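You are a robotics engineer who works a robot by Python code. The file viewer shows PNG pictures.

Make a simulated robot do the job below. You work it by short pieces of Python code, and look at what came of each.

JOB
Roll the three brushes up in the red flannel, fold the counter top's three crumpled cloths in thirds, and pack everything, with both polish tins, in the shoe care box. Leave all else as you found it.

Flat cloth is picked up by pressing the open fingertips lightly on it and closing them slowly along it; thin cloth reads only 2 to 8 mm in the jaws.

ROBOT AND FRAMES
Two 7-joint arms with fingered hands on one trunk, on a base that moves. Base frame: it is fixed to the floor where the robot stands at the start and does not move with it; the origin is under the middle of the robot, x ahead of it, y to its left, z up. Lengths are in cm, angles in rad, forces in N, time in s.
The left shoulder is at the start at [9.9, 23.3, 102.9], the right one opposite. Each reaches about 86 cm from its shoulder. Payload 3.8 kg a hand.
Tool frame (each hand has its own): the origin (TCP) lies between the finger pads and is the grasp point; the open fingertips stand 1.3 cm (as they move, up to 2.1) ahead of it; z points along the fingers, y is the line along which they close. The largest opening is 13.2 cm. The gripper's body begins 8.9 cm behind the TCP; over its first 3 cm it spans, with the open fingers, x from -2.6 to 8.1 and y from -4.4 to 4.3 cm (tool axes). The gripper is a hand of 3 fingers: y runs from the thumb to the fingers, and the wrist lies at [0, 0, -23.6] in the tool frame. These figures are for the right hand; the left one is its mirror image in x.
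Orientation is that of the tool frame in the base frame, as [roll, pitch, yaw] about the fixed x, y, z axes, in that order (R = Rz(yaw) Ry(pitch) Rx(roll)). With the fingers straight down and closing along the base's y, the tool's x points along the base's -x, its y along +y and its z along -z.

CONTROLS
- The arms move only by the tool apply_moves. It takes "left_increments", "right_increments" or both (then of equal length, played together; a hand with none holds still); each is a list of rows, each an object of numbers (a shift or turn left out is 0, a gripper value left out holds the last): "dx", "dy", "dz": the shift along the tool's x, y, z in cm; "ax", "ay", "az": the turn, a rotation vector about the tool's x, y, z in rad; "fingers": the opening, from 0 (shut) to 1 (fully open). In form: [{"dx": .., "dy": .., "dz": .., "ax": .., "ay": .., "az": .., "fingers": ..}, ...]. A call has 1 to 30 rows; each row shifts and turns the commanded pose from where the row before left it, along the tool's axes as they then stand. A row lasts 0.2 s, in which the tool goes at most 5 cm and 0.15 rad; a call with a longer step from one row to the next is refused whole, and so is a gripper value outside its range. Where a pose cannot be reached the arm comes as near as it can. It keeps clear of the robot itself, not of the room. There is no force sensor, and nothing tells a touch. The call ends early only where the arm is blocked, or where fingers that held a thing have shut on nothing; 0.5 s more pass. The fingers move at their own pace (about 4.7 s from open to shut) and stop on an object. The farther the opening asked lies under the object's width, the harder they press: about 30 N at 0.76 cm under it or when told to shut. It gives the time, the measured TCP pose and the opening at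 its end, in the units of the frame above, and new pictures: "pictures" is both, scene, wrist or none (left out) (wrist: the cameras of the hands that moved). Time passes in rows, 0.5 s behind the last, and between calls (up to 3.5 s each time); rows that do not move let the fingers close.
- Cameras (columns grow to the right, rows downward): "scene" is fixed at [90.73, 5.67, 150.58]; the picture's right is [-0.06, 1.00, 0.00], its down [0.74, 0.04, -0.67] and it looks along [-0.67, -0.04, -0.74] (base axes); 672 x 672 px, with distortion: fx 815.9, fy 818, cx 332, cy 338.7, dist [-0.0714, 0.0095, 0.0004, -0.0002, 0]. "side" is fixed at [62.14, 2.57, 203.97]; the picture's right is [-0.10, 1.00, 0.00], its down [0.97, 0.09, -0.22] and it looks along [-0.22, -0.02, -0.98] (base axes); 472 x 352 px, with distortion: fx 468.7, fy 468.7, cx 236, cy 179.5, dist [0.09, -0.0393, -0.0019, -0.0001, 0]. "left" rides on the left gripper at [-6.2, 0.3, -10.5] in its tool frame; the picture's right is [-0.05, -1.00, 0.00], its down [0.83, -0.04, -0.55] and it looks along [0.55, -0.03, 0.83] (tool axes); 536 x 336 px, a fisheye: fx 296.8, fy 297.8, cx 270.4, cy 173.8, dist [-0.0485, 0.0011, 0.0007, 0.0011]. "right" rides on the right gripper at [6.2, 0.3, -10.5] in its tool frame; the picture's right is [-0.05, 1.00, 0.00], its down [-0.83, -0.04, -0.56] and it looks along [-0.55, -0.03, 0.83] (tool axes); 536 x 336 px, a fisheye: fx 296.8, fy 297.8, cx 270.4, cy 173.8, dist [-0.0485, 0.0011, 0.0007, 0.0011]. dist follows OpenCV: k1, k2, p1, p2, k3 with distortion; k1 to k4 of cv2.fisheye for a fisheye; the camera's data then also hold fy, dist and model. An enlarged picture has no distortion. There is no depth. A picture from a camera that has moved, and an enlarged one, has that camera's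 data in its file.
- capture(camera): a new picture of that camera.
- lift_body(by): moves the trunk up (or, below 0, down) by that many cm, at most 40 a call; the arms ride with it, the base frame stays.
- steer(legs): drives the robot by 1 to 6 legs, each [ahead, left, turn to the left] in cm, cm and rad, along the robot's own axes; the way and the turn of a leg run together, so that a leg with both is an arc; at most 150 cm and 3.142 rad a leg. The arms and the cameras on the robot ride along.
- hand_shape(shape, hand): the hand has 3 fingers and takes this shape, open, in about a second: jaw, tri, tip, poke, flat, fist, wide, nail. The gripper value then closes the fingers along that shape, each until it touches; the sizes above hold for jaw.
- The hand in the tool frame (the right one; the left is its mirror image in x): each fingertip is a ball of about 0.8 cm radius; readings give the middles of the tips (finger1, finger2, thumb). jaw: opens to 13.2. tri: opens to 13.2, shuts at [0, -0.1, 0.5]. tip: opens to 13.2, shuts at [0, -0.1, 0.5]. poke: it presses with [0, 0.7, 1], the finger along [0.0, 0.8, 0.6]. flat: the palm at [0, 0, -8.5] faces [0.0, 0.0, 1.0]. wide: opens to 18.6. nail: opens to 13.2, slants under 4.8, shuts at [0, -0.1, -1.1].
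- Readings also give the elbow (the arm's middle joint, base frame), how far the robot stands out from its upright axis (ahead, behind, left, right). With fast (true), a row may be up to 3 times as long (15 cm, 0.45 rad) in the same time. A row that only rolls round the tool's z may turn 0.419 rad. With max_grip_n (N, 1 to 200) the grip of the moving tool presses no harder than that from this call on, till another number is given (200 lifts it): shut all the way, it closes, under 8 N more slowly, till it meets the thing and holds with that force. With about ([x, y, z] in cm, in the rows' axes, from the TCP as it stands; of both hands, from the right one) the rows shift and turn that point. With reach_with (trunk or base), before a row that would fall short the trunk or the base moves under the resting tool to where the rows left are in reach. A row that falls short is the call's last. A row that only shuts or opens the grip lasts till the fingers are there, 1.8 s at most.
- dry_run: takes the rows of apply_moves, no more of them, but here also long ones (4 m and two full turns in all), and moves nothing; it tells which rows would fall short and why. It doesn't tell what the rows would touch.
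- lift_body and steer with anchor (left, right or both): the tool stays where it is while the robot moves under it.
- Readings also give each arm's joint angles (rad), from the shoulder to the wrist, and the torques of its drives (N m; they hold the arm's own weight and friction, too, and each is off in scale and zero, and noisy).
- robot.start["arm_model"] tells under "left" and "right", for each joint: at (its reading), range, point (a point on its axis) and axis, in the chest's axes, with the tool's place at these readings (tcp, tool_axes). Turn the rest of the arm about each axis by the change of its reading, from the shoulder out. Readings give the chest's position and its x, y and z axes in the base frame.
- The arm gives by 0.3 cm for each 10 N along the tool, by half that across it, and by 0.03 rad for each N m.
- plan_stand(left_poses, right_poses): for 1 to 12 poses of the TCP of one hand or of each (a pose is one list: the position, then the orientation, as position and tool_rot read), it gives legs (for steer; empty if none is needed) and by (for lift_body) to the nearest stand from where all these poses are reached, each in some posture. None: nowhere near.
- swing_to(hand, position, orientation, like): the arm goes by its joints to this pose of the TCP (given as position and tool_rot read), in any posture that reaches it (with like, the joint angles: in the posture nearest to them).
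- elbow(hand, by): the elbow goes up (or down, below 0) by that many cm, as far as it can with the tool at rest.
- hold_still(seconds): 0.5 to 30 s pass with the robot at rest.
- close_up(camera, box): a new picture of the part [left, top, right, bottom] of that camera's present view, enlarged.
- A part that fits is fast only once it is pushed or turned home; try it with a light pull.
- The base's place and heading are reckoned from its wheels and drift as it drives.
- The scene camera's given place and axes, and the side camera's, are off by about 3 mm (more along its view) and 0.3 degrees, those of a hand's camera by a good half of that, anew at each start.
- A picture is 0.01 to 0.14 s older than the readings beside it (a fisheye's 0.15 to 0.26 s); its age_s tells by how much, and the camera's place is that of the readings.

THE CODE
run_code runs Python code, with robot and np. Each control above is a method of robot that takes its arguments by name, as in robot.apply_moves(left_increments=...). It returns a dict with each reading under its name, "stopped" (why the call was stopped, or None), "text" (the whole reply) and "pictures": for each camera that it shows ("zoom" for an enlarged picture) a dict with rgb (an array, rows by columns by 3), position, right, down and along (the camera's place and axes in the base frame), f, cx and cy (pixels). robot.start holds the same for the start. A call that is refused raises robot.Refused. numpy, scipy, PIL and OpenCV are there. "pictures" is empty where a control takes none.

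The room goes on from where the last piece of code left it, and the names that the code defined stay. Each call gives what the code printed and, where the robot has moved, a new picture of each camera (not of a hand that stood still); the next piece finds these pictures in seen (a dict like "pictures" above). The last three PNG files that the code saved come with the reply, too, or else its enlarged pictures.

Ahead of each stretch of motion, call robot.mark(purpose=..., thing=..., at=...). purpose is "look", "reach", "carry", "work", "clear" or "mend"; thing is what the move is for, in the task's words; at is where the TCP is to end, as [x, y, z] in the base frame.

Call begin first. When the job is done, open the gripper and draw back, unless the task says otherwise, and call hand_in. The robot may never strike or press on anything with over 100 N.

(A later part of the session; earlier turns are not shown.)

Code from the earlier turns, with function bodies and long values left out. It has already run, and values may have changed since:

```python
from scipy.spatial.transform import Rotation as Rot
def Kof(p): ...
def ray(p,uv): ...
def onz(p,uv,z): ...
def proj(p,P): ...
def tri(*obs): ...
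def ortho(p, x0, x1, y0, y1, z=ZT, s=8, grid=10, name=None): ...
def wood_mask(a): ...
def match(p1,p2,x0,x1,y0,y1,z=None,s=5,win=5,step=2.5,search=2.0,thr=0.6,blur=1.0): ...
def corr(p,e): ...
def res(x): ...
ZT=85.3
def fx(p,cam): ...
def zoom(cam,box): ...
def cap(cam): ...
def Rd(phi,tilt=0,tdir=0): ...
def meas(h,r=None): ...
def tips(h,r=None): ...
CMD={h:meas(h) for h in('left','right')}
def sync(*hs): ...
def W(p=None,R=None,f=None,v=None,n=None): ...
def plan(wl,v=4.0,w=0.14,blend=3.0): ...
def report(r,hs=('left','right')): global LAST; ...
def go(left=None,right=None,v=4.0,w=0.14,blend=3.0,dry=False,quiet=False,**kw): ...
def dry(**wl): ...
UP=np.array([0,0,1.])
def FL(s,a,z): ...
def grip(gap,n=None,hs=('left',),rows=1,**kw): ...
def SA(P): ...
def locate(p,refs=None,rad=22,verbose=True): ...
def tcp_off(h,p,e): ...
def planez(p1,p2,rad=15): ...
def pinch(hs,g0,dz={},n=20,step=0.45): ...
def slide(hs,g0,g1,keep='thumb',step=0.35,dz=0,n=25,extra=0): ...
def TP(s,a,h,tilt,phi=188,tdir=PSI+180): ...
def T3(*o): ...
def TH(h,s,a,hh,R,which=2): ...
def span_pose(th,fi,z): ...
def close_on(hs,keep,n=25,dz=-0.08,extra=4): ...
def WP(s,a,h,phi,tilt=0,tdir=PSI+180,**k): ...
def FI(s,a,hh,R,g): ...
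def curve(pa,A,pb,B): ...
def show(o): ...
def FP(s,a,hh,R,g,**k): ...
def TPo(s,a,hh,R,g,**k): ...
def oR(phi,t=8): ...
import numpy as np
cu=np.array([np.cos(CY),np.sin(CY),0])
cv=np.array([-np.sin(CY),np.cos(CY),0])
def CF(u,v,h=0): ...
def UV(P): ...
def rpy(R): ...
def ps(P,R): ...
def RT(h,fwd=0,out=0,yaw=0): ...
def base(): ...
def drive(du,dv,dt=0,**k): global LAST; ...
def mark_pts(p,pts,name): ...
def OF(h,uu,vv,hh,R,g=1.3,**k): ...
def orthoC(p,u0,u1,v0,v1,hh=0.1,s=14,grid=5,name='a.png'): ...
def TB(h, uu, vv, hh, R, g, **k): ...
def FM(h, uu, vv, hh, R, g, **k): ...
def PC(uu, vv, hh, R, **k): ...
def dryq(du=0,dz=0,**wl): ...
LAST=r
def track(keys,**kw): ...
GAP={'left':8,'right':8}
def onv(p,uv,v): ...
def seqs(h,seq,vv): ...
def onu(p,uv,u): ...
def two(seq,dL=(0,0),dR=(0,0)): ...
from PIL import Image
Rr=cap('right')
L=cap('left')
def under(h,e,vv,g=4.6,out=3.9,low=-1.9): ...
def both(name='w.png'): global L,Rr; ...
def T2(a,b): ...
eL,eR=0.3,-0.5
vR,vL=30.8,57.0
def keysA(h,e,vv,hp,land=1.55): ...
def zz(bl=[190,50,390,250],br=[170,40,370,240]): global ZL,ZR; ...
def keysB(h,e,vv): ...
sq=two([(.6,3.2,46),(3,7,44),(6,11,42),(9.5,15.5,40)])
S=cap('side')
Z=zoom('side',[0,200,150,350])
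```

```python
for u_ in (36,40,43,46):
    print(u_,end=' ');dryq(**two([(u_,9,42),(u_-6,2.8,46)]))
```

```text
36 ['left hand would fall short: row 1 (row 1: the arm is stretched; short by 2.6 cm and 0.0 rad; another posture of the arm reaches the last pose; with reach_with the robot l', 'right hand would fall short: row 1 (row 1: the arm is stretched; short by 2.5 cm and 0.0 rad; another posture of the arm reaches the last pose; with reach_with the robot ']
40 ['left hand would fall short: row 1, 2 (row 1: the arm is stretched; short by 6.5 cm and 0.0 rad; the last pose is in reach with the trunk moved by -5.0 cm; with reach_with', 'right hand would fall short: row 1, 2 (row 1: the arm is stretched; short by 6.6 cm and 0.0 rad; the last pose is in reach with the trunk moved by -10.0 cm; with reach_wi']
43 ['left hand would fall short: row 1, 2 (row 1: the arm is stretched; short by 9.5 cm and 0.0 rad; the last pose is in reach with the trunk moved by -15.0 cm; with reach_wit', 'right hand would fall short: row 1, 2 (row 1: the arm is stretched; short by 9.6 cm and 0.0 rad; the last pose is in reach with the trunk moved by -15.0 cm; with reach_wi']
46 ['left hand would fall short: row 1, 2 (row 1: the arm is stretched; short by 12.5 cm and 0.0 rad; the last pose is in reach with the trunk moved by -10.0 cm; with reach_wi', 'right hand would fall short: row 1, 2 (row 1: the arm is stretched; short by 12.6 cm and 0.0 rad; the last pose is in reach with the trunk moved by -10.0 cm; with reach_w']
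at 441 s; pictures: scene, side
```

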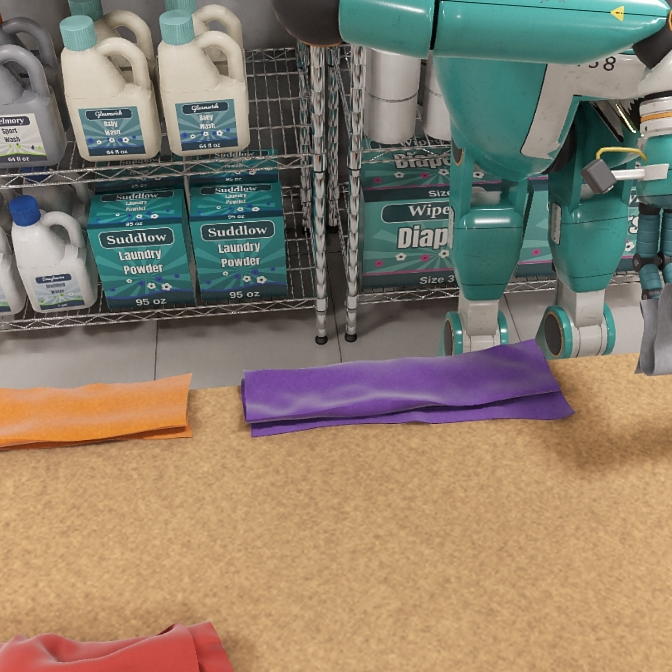

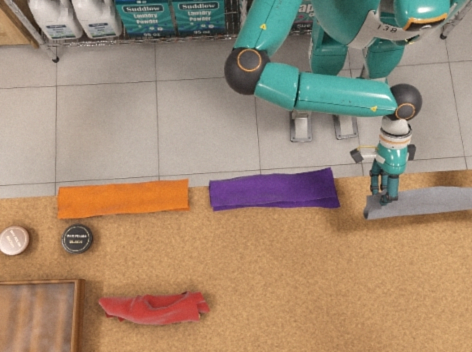

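```python
robot.mark(purpose='carry',thing='grey cloth',at=(CMD['right'][0]+16.5*cu-101*cv).tolist())
r=drive(16.5,-101,-base()[2])
print(UV(CMD['left'][0]),UV(CMD['right'][0]),r['left_gripper'] if 'left_gripper' in r else [k for k in r])
both()
```

```text
base [-2.942e+01 -5.832e+01 -1.100e-02] None [58.0, 28.0, 48.0, 45.0]
[ 25.99 -43.5   15.69] [ 24.9  -69.56  15.65] ['stopped', 'text', 'clock', 'left_position', 'left_tool_rot', 'left_finger_gap', 'left_shape', 'left_fingertips', 'left_joint angles', 'left_joint torques', 'left_elbow', 'right_position', 'right_tool_rot', 'right_finger_gap', 'right_shape', 'right_fingertips', 'right_joint angles', 'right_joint torques', 'right_elbow', 'trunk travel left (down, up)', 'robot x, y, heading', 'stands out', 'chest position', 'chest axes', 'pictures']
at 450 s; pictures: scene, right, left, side, w.png
```

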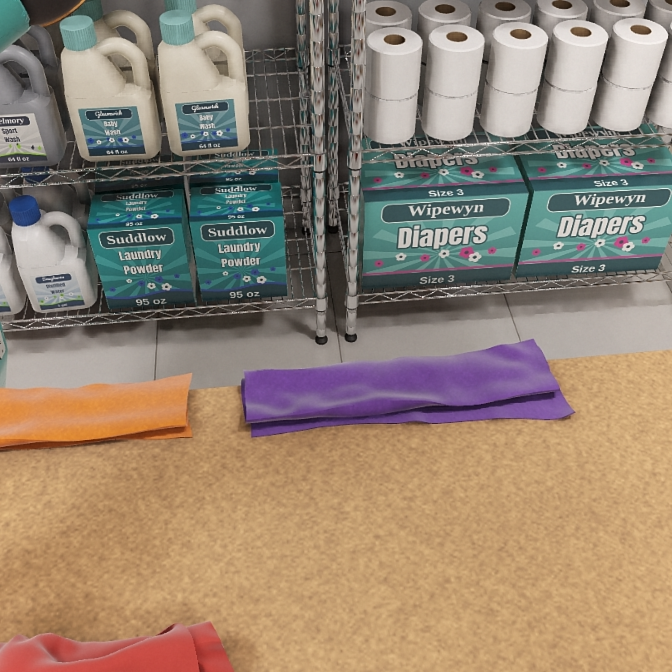

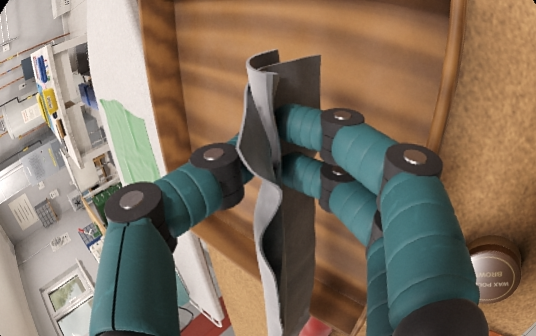

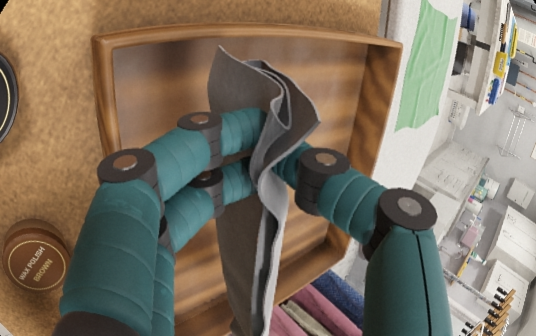

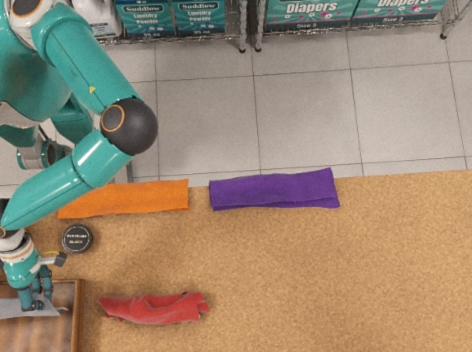

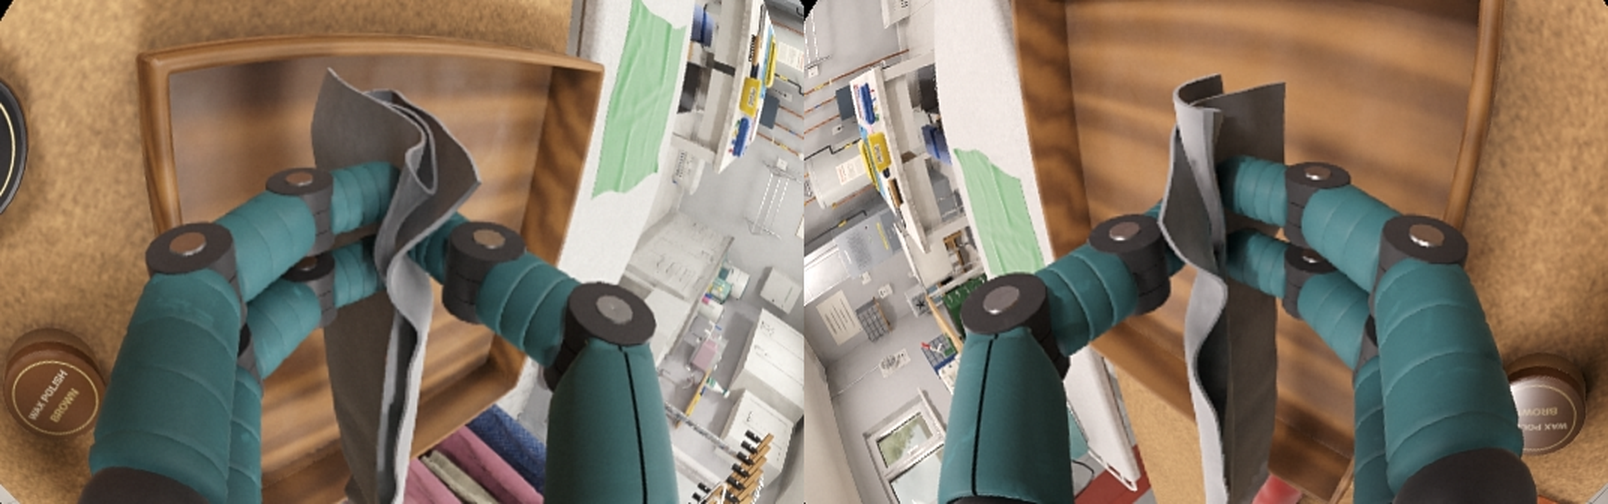

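```python
S=cap('side')
Image.fromarray(L['rgb']).resize((1608,1008),Image.LANCZOS).save('a.png')
Image.fromarray(Rr['rgb']).resize((1608,1008),Image.LANCZOS).save('b.png')
Zs=zoom('side',[0,210,188,350]);Image.fromarray(Zs['rgb']).resize((1416,1053),Image.LANCZOS).save('z.png');print(Zs['rgb'].shape)
print(UV(L['position']),UV(Rr['position']))
```

```text
(351, 472, 3)
[ 19.15 -37.26  23.48] [ 17.81 -75.67  23.55]
at 450 s; pictures: a.png, b.png, z.png
```

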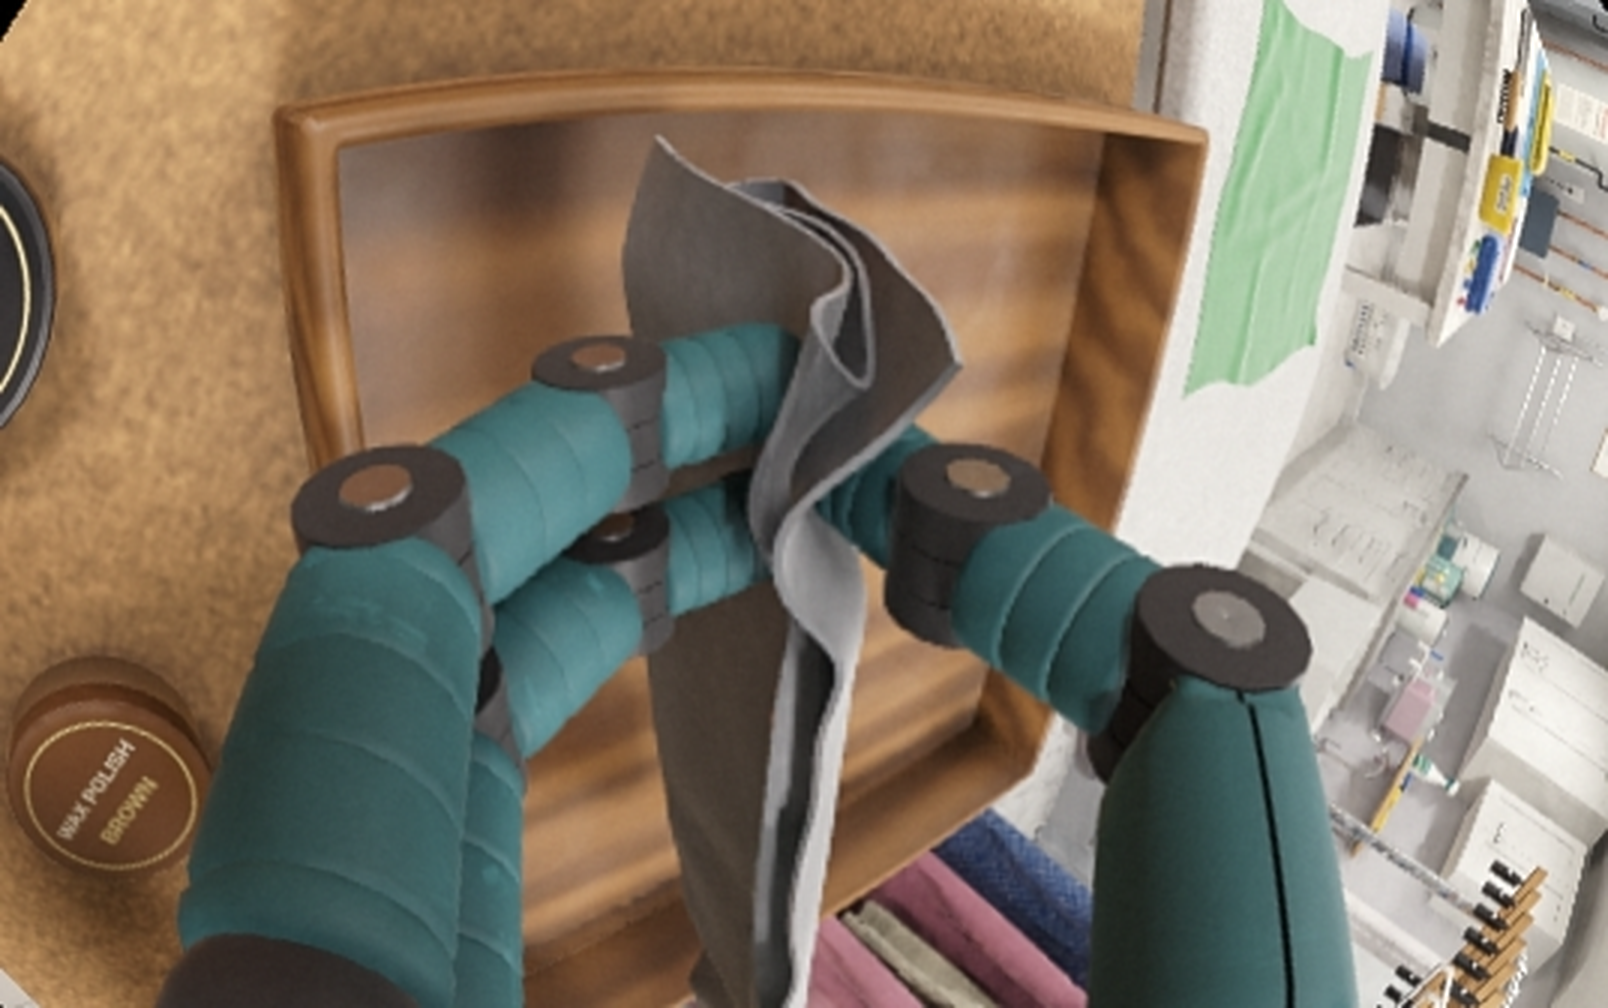

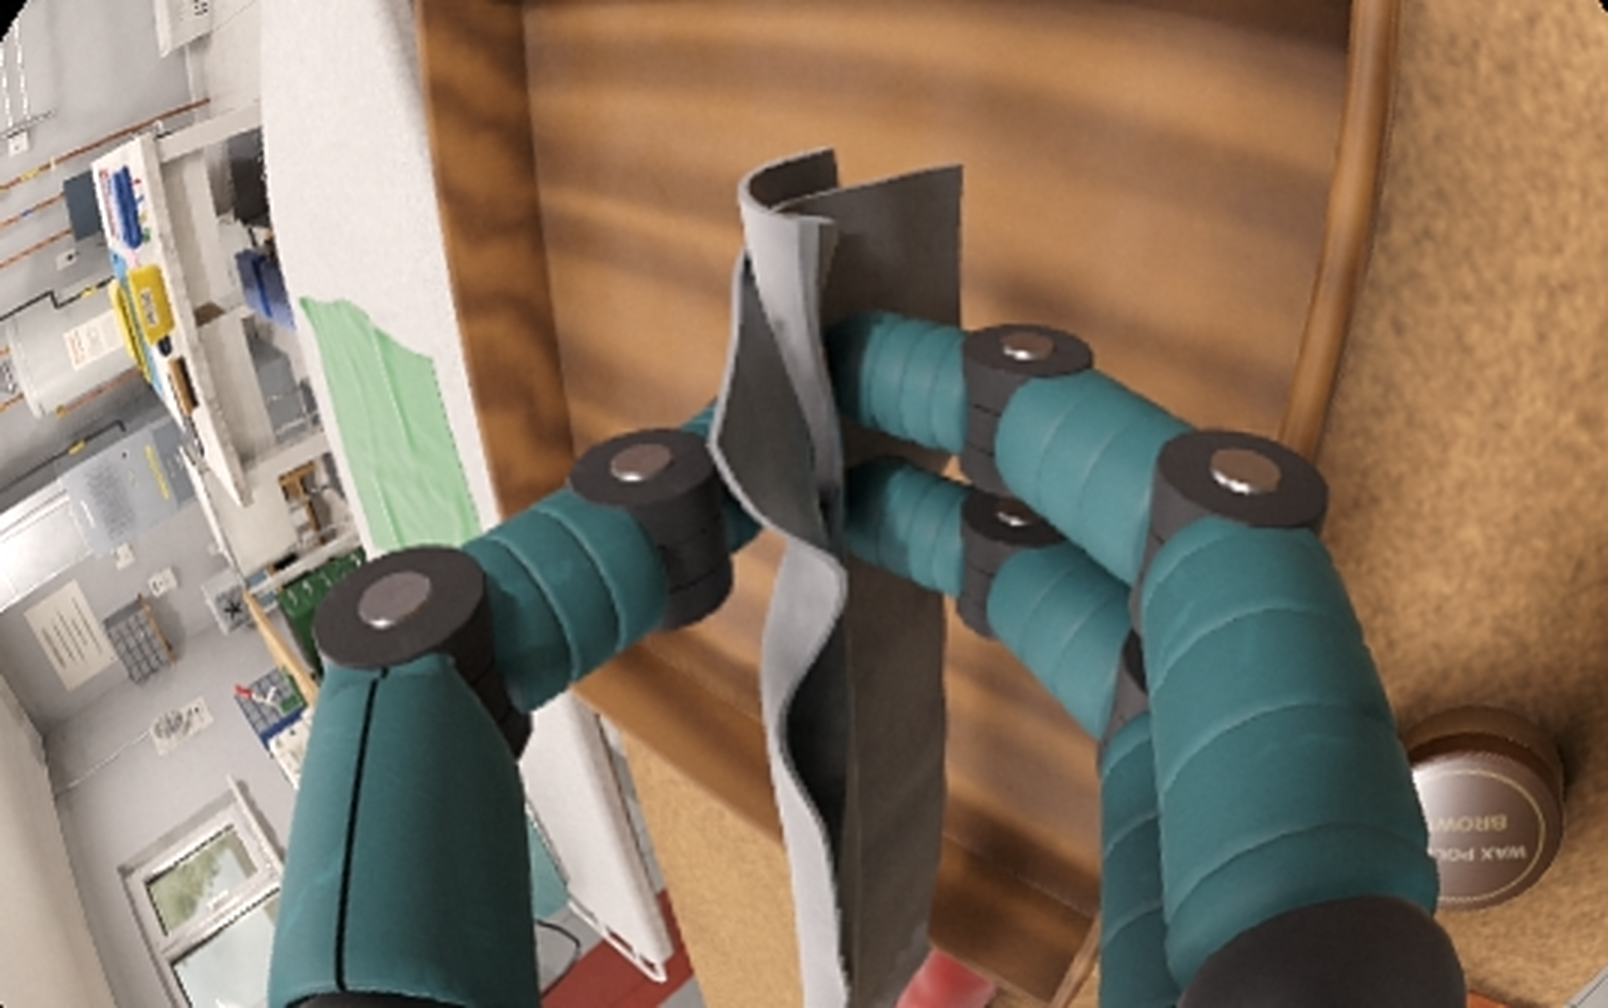

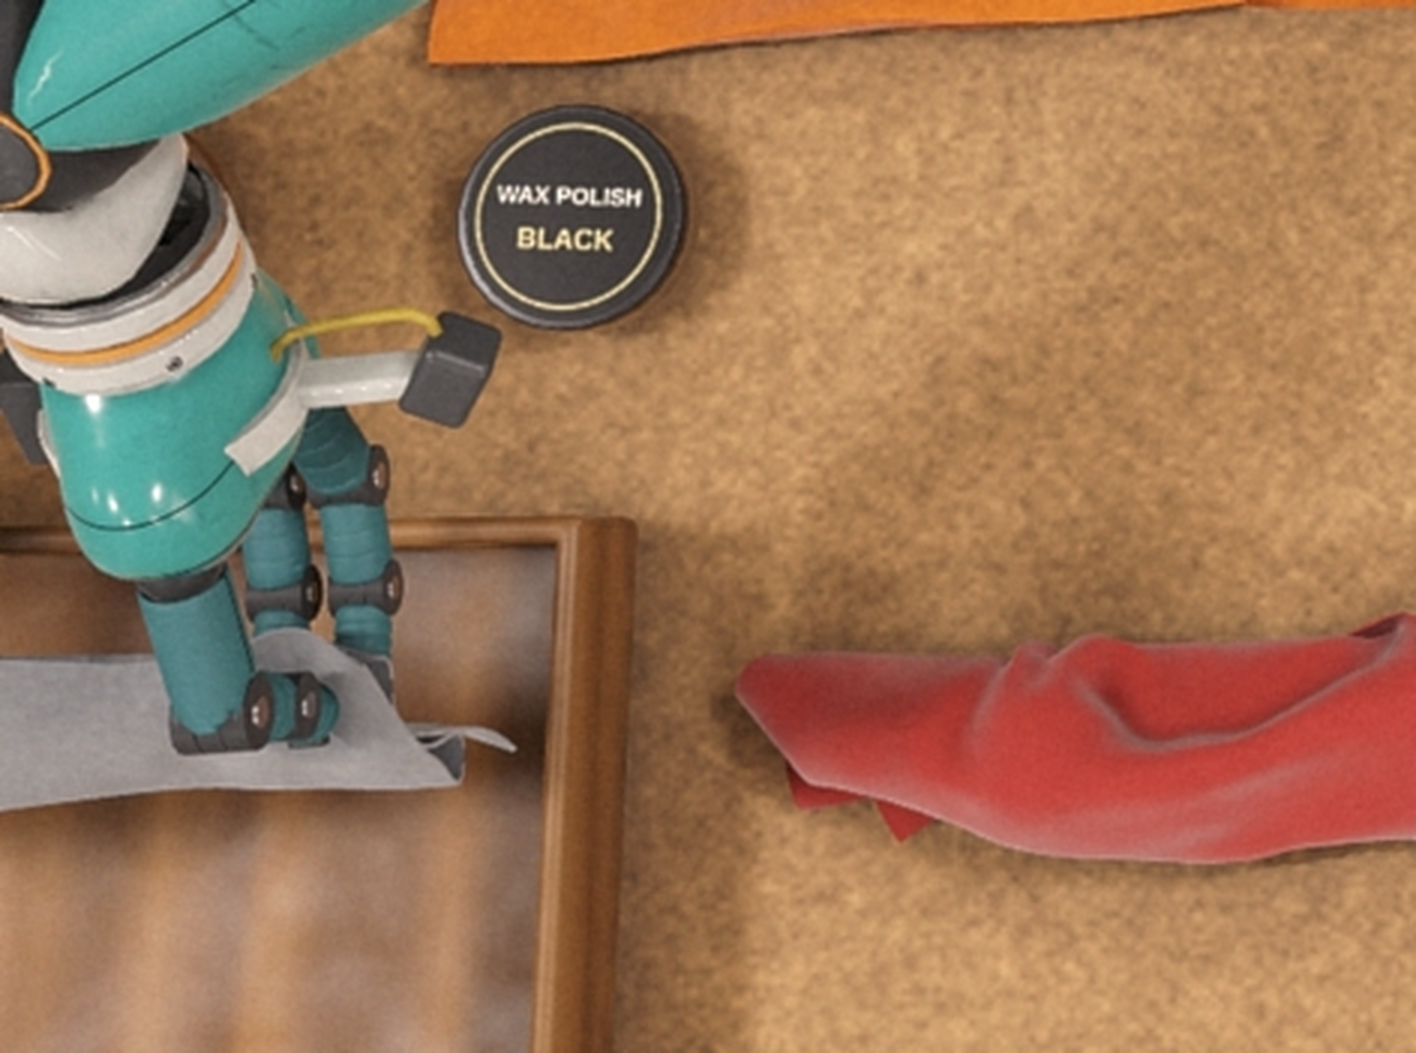

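```python
q=lambda *a:[x/3 for x in a]
print('far-left top',T2((L,q(1203,140)),(Rr,q(572,690))))
print('far-right floor',T2((L,q(977,718)),(Rr,q(525,5))))
for nm,p,uv in [('L near-left inner top',L,q(340,145)),('L near-left outer top',L,q(300,113)),('L far-left top',L,q(1203,140)),('L far-right top',L,q(1033,768)),('L right top mid',L,q(830,912)),('R left top near',Rr,q(1052,1000)),('R left top mid',Rr,q(780,838)),('R near top inner',Rr,q(1345,100)),('R near top inner2',Rr,q(1283,425)),('R far top',Rr,q(425,100))]:
    print(nm,[UV(onz(p,uv,ZT+z)).tolist() for z in (5,6,7)])
for nm,p,uv in [('L far floor',L,q(1100,150)),('L far floor2',L,q(1048,440)),('L far-right floor',L,q(977,718)),('L right floor',L,q(560,950)),('R far-right floor',Rr,q(525,5)),('R near-right floor',Rr,q(1345,50)),('R near-left floor',Rr,q(1095,915)),('R left floor',Rr,q(700,690))]:
    print(nm,[UV(onz(p,uv,ZT+z)).tolist() for z in (0.5,1.0)])
print('side: top corner',[UV(onz(Zs,q(560,545),ZT+z)).tolist() for z in (5,6,7)],'outer top',[UV(onz(Zs,q(580,517),ZT+z)).tolist() for z in (5,6,7)],'foot',UV(onz(Zs,q(637,527),ZT)))
print('cloth bottom corner L',T2((L,q(660,137)),(Zs,q(516,748))))
```

```text
far-left top ([53.41, -41.24, 6.84], [0.82, 0.82])
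far-right floor ([52.51, -77.58, 1.87], [0.51, 0.51])
L near-left inner top [[22.46, -39.64, 5.0], [22.28, -39.51, 6.0], [22.1, -39.39, 7.0]]
L near-left outer top [[21.66, -38.76, 5.0], [21.53, -38.68, 6.0], [21.39, -38.6, 7.0]]
L far-left top [[59.37, -41.87, 5.0], [57.19, -41.62, 6.0], [55.02, -41.37, 7.0]]
L far-right top [[57.34, -83.69, 5.0], [55.27, -81.17, 6.0], [53.2, -78.66, 7.0]]
L right top mid [[38.55, -82.58, 5.0], [37.5, -80.13, 6.0], [36.45, -77.67, 7.0]]
R left top near [[22.01, -38.12, 5.0], [21.78, -40.15, 6.0], [21.55, -42.17, 7.0]]
R left top mid [[38.22, -38.55, 5.0], [37.12, -40.55, 6.0], [36.02, -42.55, 7.0]]
R near top inner [[19.77, -74.61, 5.0], [19.66, -74.67, 6.0], [19.56, -74.72, 7.0]]
R near top inner2 [[20.21, -67.21, 5.0], [20.08, -67.66, 6.0], [19.95, -68.12, 7.0]]
R far top [[56.23, -74.1, 5.0], [54.16, -74.18, 6.0], [52.09, -74.27, 7.0]]
L far floor [[57.23, -43.56, 0.5], [56.4, -43.42, 1.0]]
L far floor2 [[56.74, -59.81, 0.5], [55.92, -59.32, 1.0]]
L far-right floor [[55.63, -80.99, 0.5], [54.84, -80.04, 1.0]]
L right floor [[23.91, -78.25, 0.5], [23.8, -77.36, 1.0]]
R far-right floor [[53.7, -77.66, 0.5], [52.92, -77.62, 1.0]]
R near-right floor [[20.3, -75.65, 0.5], [20.24, -75.65, 1.0]]
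R near-left floor [[22.48, -39.26, 0.5], [22.38, -40.05, 1.0]]
R left floor [[48.21, -39.95, 0.5], [47.55, -40.73, 1.0]]
side: top corner [[22.66, -38.51, 5.0], [22.69, -38.18, 6.0], [22.71, -37.86, 7.0]] outer top [[21.84, -37.9, 5.0], [21.87, -37.58, 6.0], [21.9, -37.26, 7.0]] foot [ 22.11 -37.66   0.  ]
cloth bottom corner L ([28.82, -39.84, 6.79], [0.66, 0.66])
at 450 s; pictures: none, as the robot has not moved
```

```python
BOX=dict(left=np.array([22.25,-39.5]),right=np.array([20.1,-75.65]),th=-.056)
def BX(h,a,d,hh,tilt,**k):
    th=BOX['th'];ea=np.array([np.cos(th),np.sin(th)]);eb=np.array([-np.sin(th),np.cos(th)])
    p=BOX[h]+a*ea+(-d if h=='left' else d)*eb
    return PC(p[0],p[1],hh,Rot.from_rotvec(th*UP).as_matrix()@RT(h,tilt),**k)
def twob(seq,dl,dr): return dict(left=[BX('left',a,dl,hh,t) for a,hh,t in seq],right=[BX('right',a,dr,hh,t) for a,hh,t in seq])
sep=np.linalg.norm(CMD['left'][0]-CMD['right'][0]);print(sep)
dl,dr=4.6,5.5
s_=twob([(10,14,42)],dl,dr);print(np.linalg.norm(s_['left'][0]['p']-s_['right'][0]['p']))
Zs2=dict(Zs);Zs2['position']=np.array(Zs['position'])-.5*cu-1.45*cv
print('cloth bottom corner L',T2((L,q(660,137)),(Zs2,q(516,748))),'far fold',T2((L,q(780,180)),(Zs2,q(460,785))))
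for a_,t_ in ((29.7,50),(29.7,55),(29,50),(28.3,48)):
    print(a_,t_,end=' ');dryq(**twob([(a_-3,11,t_),(a_,7.4,t_),(a_-2,5.6,t_-4),(a_-4.3,3.1,40)],dl,dr))
```

```text
26.088376722210977
26.113959722958274
cloth bottom corner L ([28.13, -40.12, 8.39], [0.05, 0.05]) far fold ([28.98, -40.72, 11.16], [0.02, 0.02])
29.7 50 ok
29.7 55 ok
29 50 ok
28.3 48 ok
at 450 s; pictures: scene, side
```

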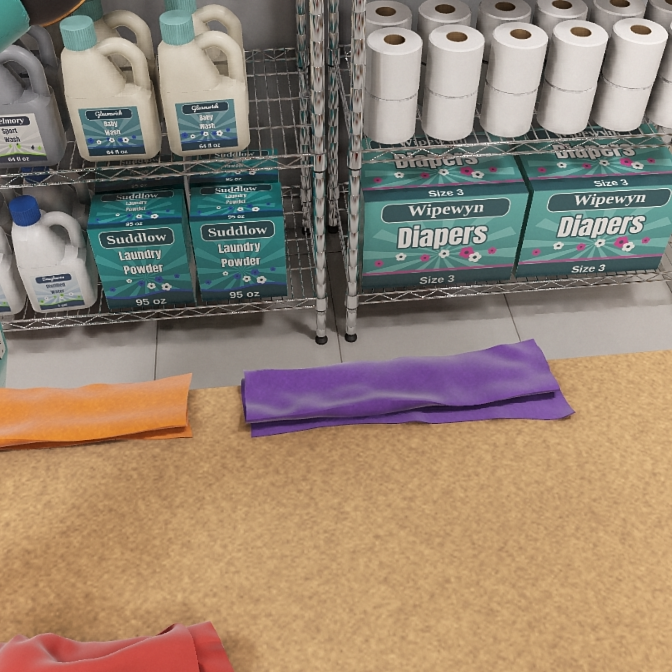

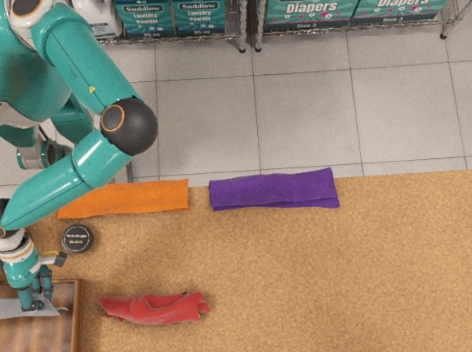

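```python
sq=twob([(16,14.5,44),(25,11.5,48),(28.8,8.8,50)],dl,dr)
robot.mark(purpose='carry',thing='grey cloth',at=BX('right',25,dr,3.1,40)['p'].tolist())
r=go(**sq,v=2.2)
both()
```

```text
left p [ 93.49 -37.63  94.52] err [ 0.05 -0.1   0.13] rot err [-0.002 -0.    -0.003] gap 0.53 tipz [7.52 7.64 8.88] q [ 1.62  0.44 -1.68  0.63 -1.89  0.56  0.84]
right p [ 95.88 -63.61  94.51] err [ 0.06 -0.08  0.12] rot err [ 0.002 -0.002 -0.   ] gap 0.68 tipz [7.54 7.5  8.98] q [ 1.5   0.44 -1.27  0.74  0.79 -0.79 -2.17]
at 454 s; pictures: scene, right, left, side, w.png
```

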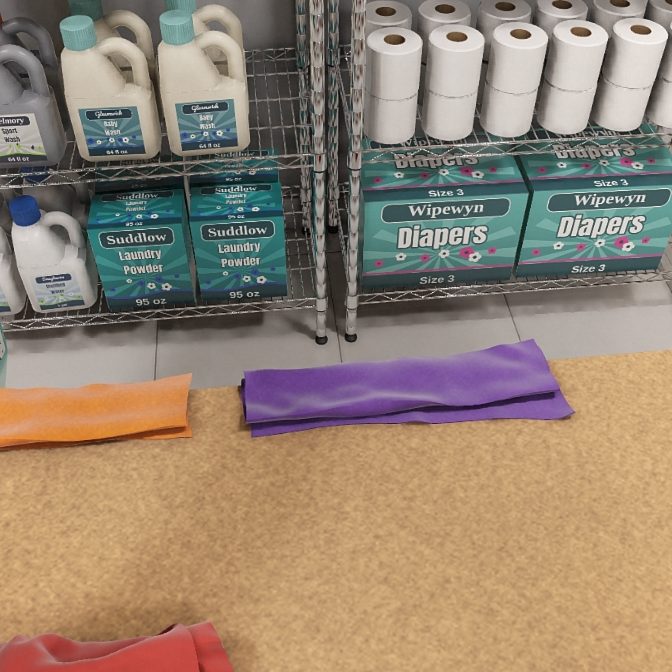

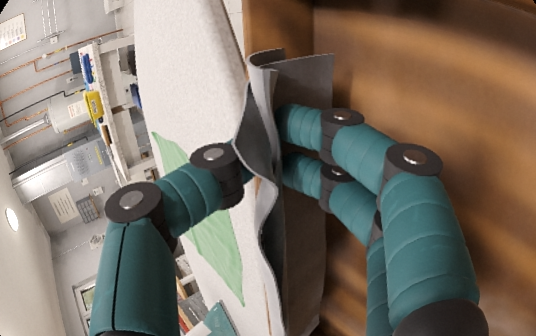

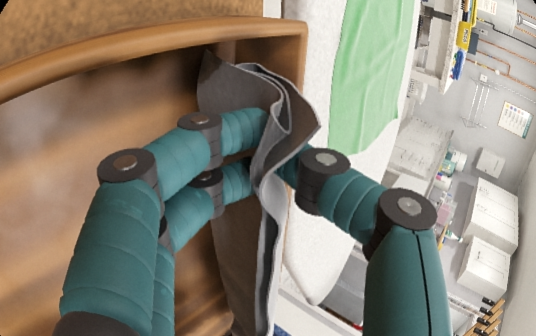

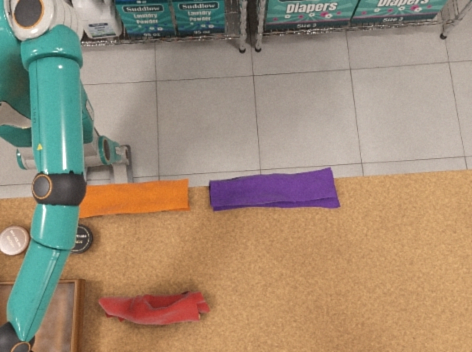

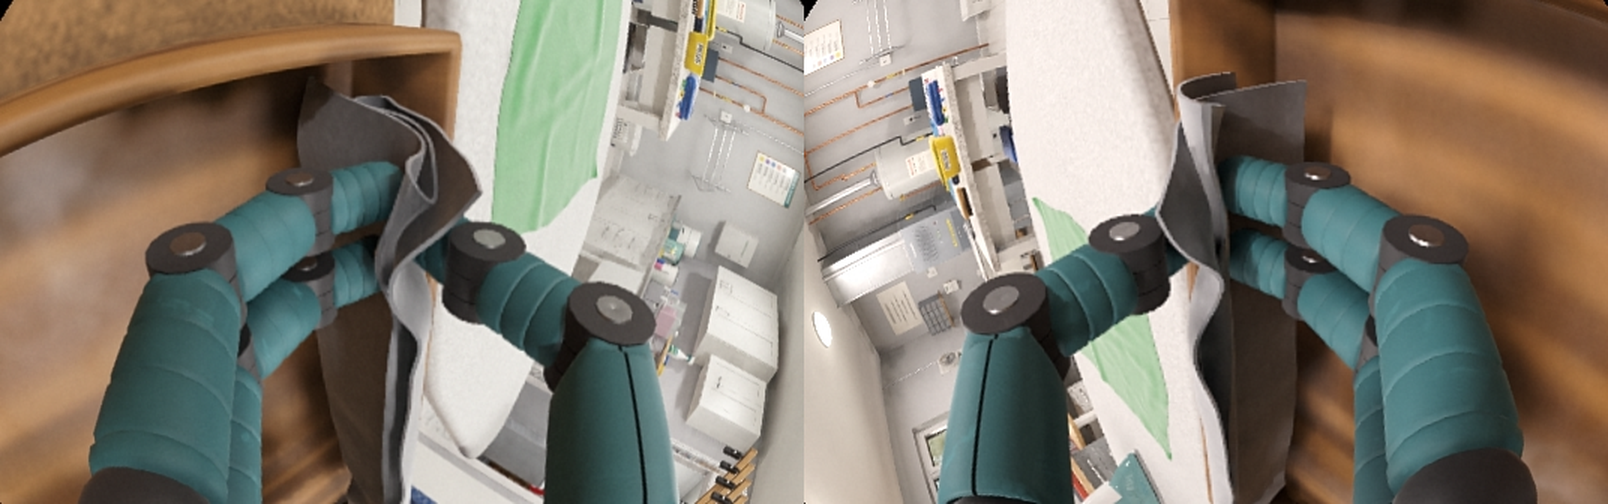

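```python
zz([160,0,360,200],[200,0,400,200])
f=lambda *a:[x/1.5 for x in a]
print('L far-left top',[UV(onz(L,f(457,40),ZT+z)).tolist() for z in (5,6,7)])
print('L far floor',[UV(onz(L,f(352,75),ZT+z)).tolist() for z in (.5,1,1.5)])
print('R far-right floor',[UV(onz(Rr,f(1275-804,14),ZT+z)).tolist() for z in (.5,1,1.5)])
print('R far top',[UV(onz(Rr,f(1172-804,40),ZT+z)).tolist() for z in (5,6,7)])
print(UV(CMD['left'][0]),UV(CMD['right'][0]))
```

```text
L far-left top [[58.71, -41.69, 5.0], [57.2, -41.46, 6.0], [55.68, -41.23, 7.0]]
L far floor [[56.82, -43.69, 0.5], [56.35, -43.54, 1.0], [55.88, -43.4, 1.5]]
R far-right floor [[53.78, -77.65, 0.5], [53.33, -77.64, 1.0], [52.88, -77.64, 1.5]]
R far top [[55.36, -76.83, 5.0], [53.92, -76.9, 6.0], [52.48, -76.97, 7.0]]
[ 50.4  -45.69   9.09] [ 48.82 -71.75   9.09]
at 454 s; pictures: w.png
```

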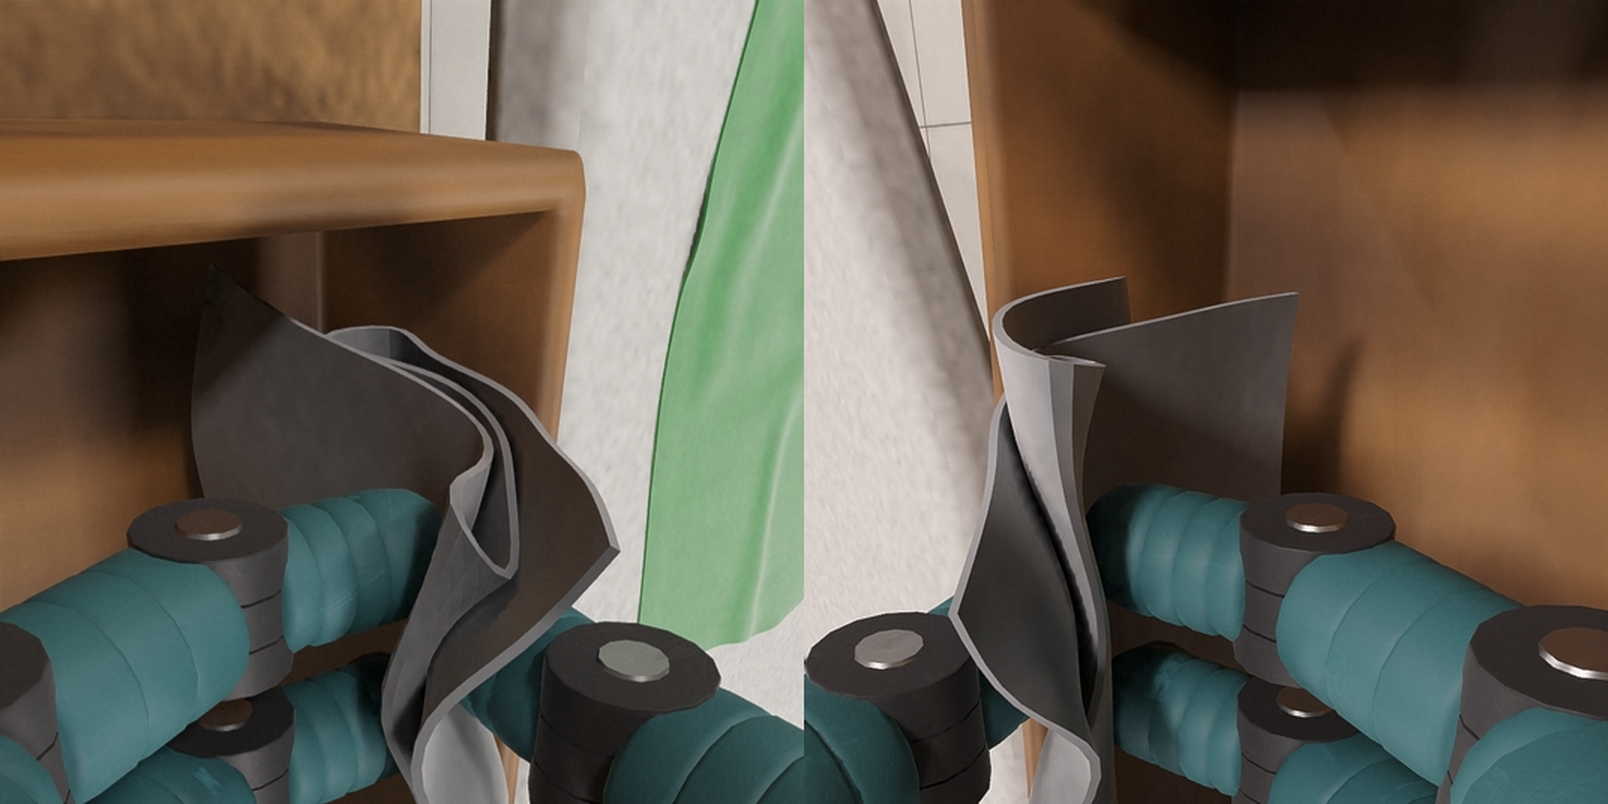

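```python
dl,dr=5.2,4.9
sq=twob([(29.6,7.2,50),(28.2,5.4,46),(25.7,2.8,40)],dl,dr)
if dryq(**sq):
    r=go(**sq,v=1.0,blend=1.0)
    both();print(UV(tips('left')),UV(tips('right')))
```

```text
ok
left p [ 90.49 -38.52  88.52] err [ 0.02 -0.1   0.08] rot err [ 0.    -0.003 -0.003] gap 0.53 tipz [1.56 1.67 2.75] q [ 1.56  0.39 -1.62  0.55 -1.75  0.66  0.66]
right p [ 92.81 -64.41  88.52] err [-0.04  0.01  0.08] rot err [-0.002 -0.004  0.004] gap 0.68 tipz [1.61 1.57 2.79] q [ 1.44  0.42 -1.24  0.71  0.92 -0.86 -2.3 ]
[[ 47.1  -45.03   2.36]
 [ 47.01 -47.4    2.47]
 [ 48.1  -46.29   3.55]] [[ 45.26 -73.32   2.41]
 [ 45.32 -70.98   2.37]
 [ 46.49 -72.15   3.59]]
at 456 s; pictures: scene, right, left, side, w.png
```

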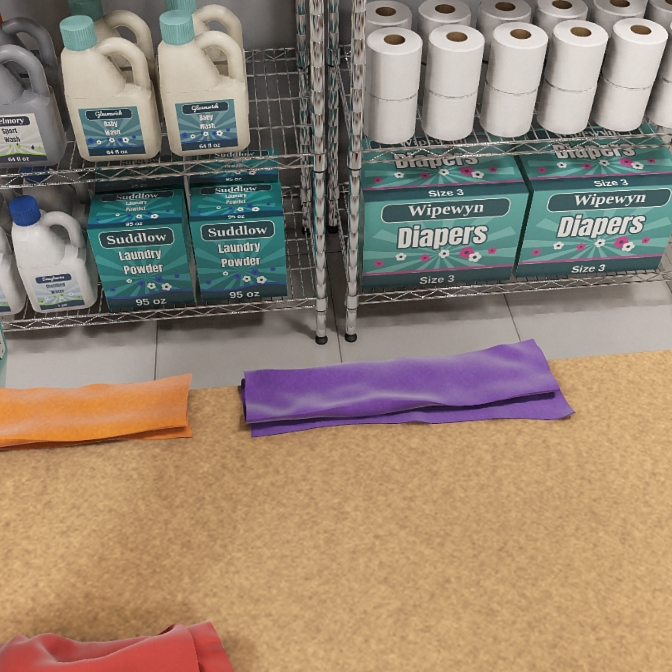

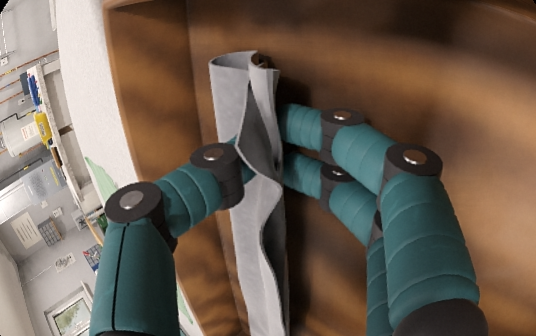

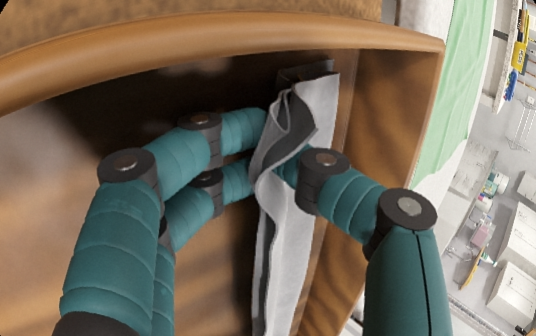

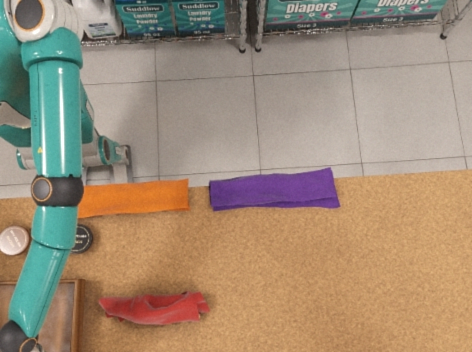

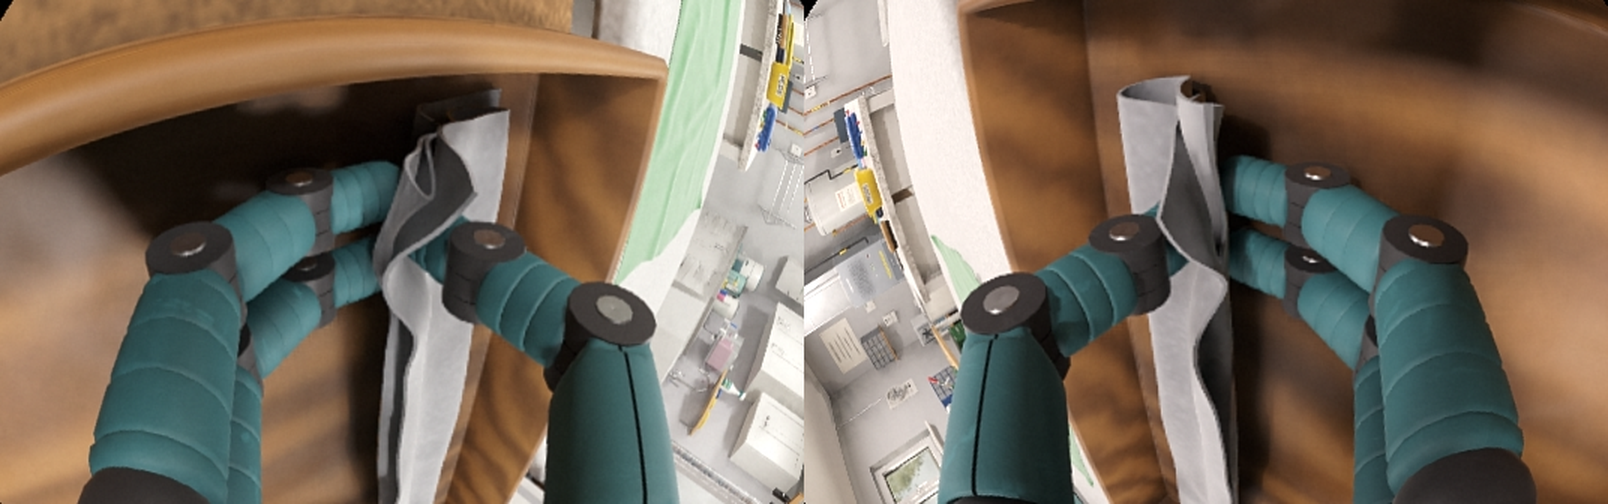

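```python
zz([215,30,375,190],[180,20,340,180])
```

```text
at 456 s; pictures: w.png
```

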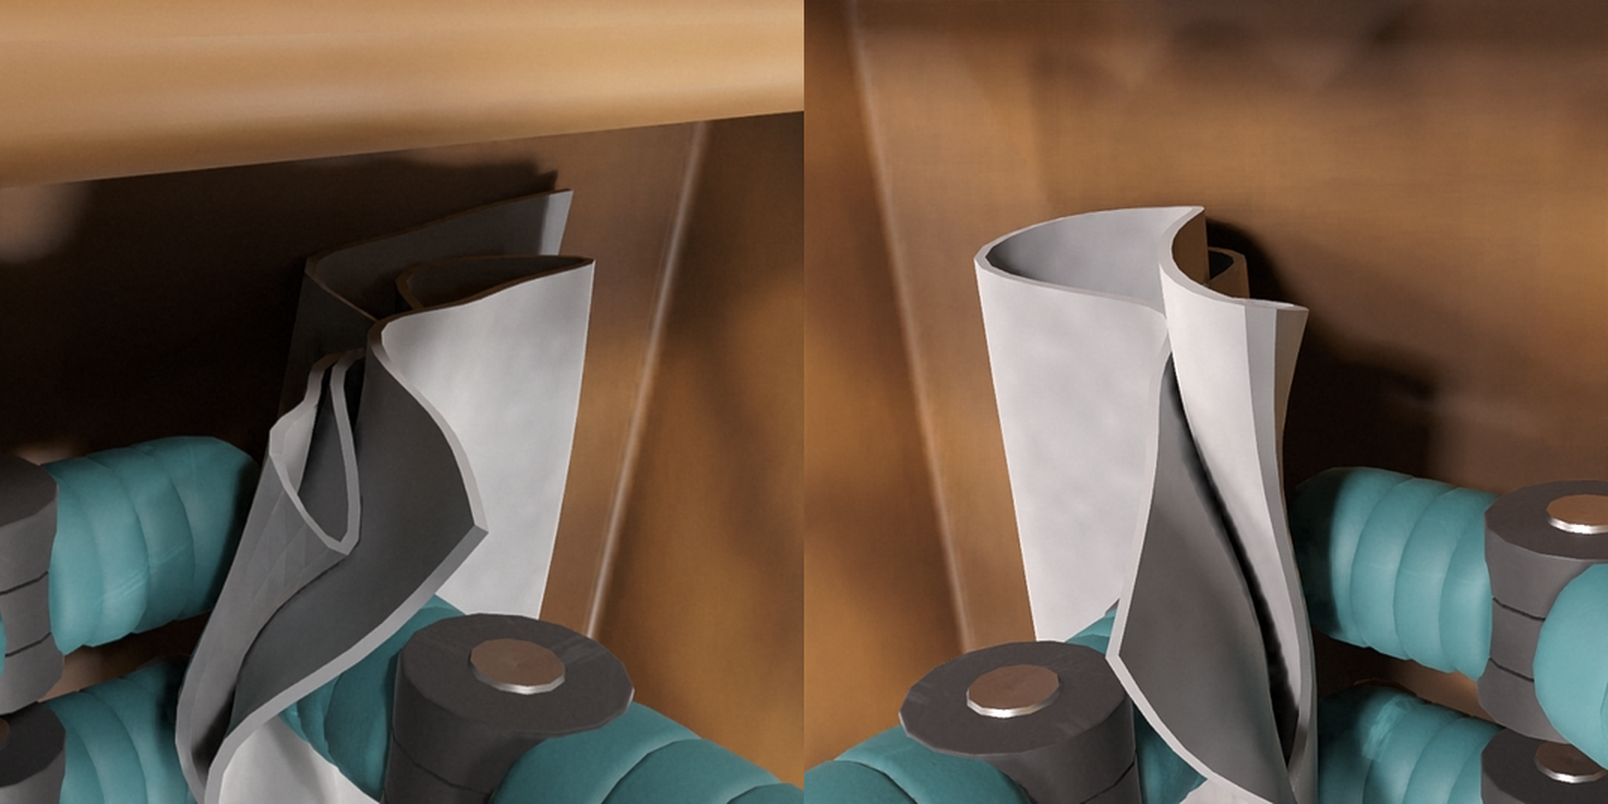

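```python
ea=np.array([np.cos(BOX['th']),np.sin(BOX['th']),0]);up=np.array([0,0,1.])
def relkeys(h,pull=1.0,g=2.4,back=3.6,dn=.2):
    p,R=CMD[h];GAP[h]=0;T=UV(p+R@np.array([0,-.88,.42]));yv=-R[:,1];sh=yv@UP
    T1=T-pull*ea-dn*up;T2_=T1+(g*sh)*up-.3*ea;T3=T2_-back*ea+.3*up
    return [(tuple(T1),0,R,2),(tuple(T2_),g,R,5),(tuple(T3),g,R,4)]
ks={h:relkeys(h) for h in('left','right')}
for h in ks: print([np.round(k[0],2).tolist() for k in ks[h]])
robot.mark(purpose='clear',thing='grey cloth',at=CF(*ks['right'][-1][0]).tolist())
r=track(ks)
both()
```

```text
[[47.27, -46.11, 3.19], [46.97, -46.1, 4.73], [43.38, -45.9, 5.03]]
[[45.69, -72.17, 3.19], [45.39, -72.16, 4.73], [41.8, -71.96, 5.03]]
left p [ 84.68 -39.06  89.36] err [ 0.01 -0.08  0.04] rot err [ 0.001 -0.005 -0.003] gap 2.42 tipz [1.59 1.57 4.32] q [ 1.64  0.64 -1.76  1.13 -2.03  0.7   1.17]
right p [ 87.05 -64.93  89.38] err [-0.01  0.05  0.06] rot err [-0.002 -0.004  0.004] gap 2.42 tipz [1.61 1.58 4.34] q [ 1.4   0.62 -1.29  1.2   0.8  -1.02 -2.01]
left [[40.33, -44.55, 2.39], [40.28, -46.97, 2.37], [43.34, -45.96, 5.12]] [[-1.25, 2.04, 0.46], [1.17, 1.98, 0.53], [-0.02, -2.08, 0.37]]
right [[38.69, -72.95, 2.41], [38.79, -70.5, 2.38], [41.73, -71.9, 5.14]] [[1.21, 1.99, 0.51], [-1.25, 2.02, 0.51], [0.0, -2.05, 0.35]]
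at 460 s; pictures: scene, right, left, side, w.png
```

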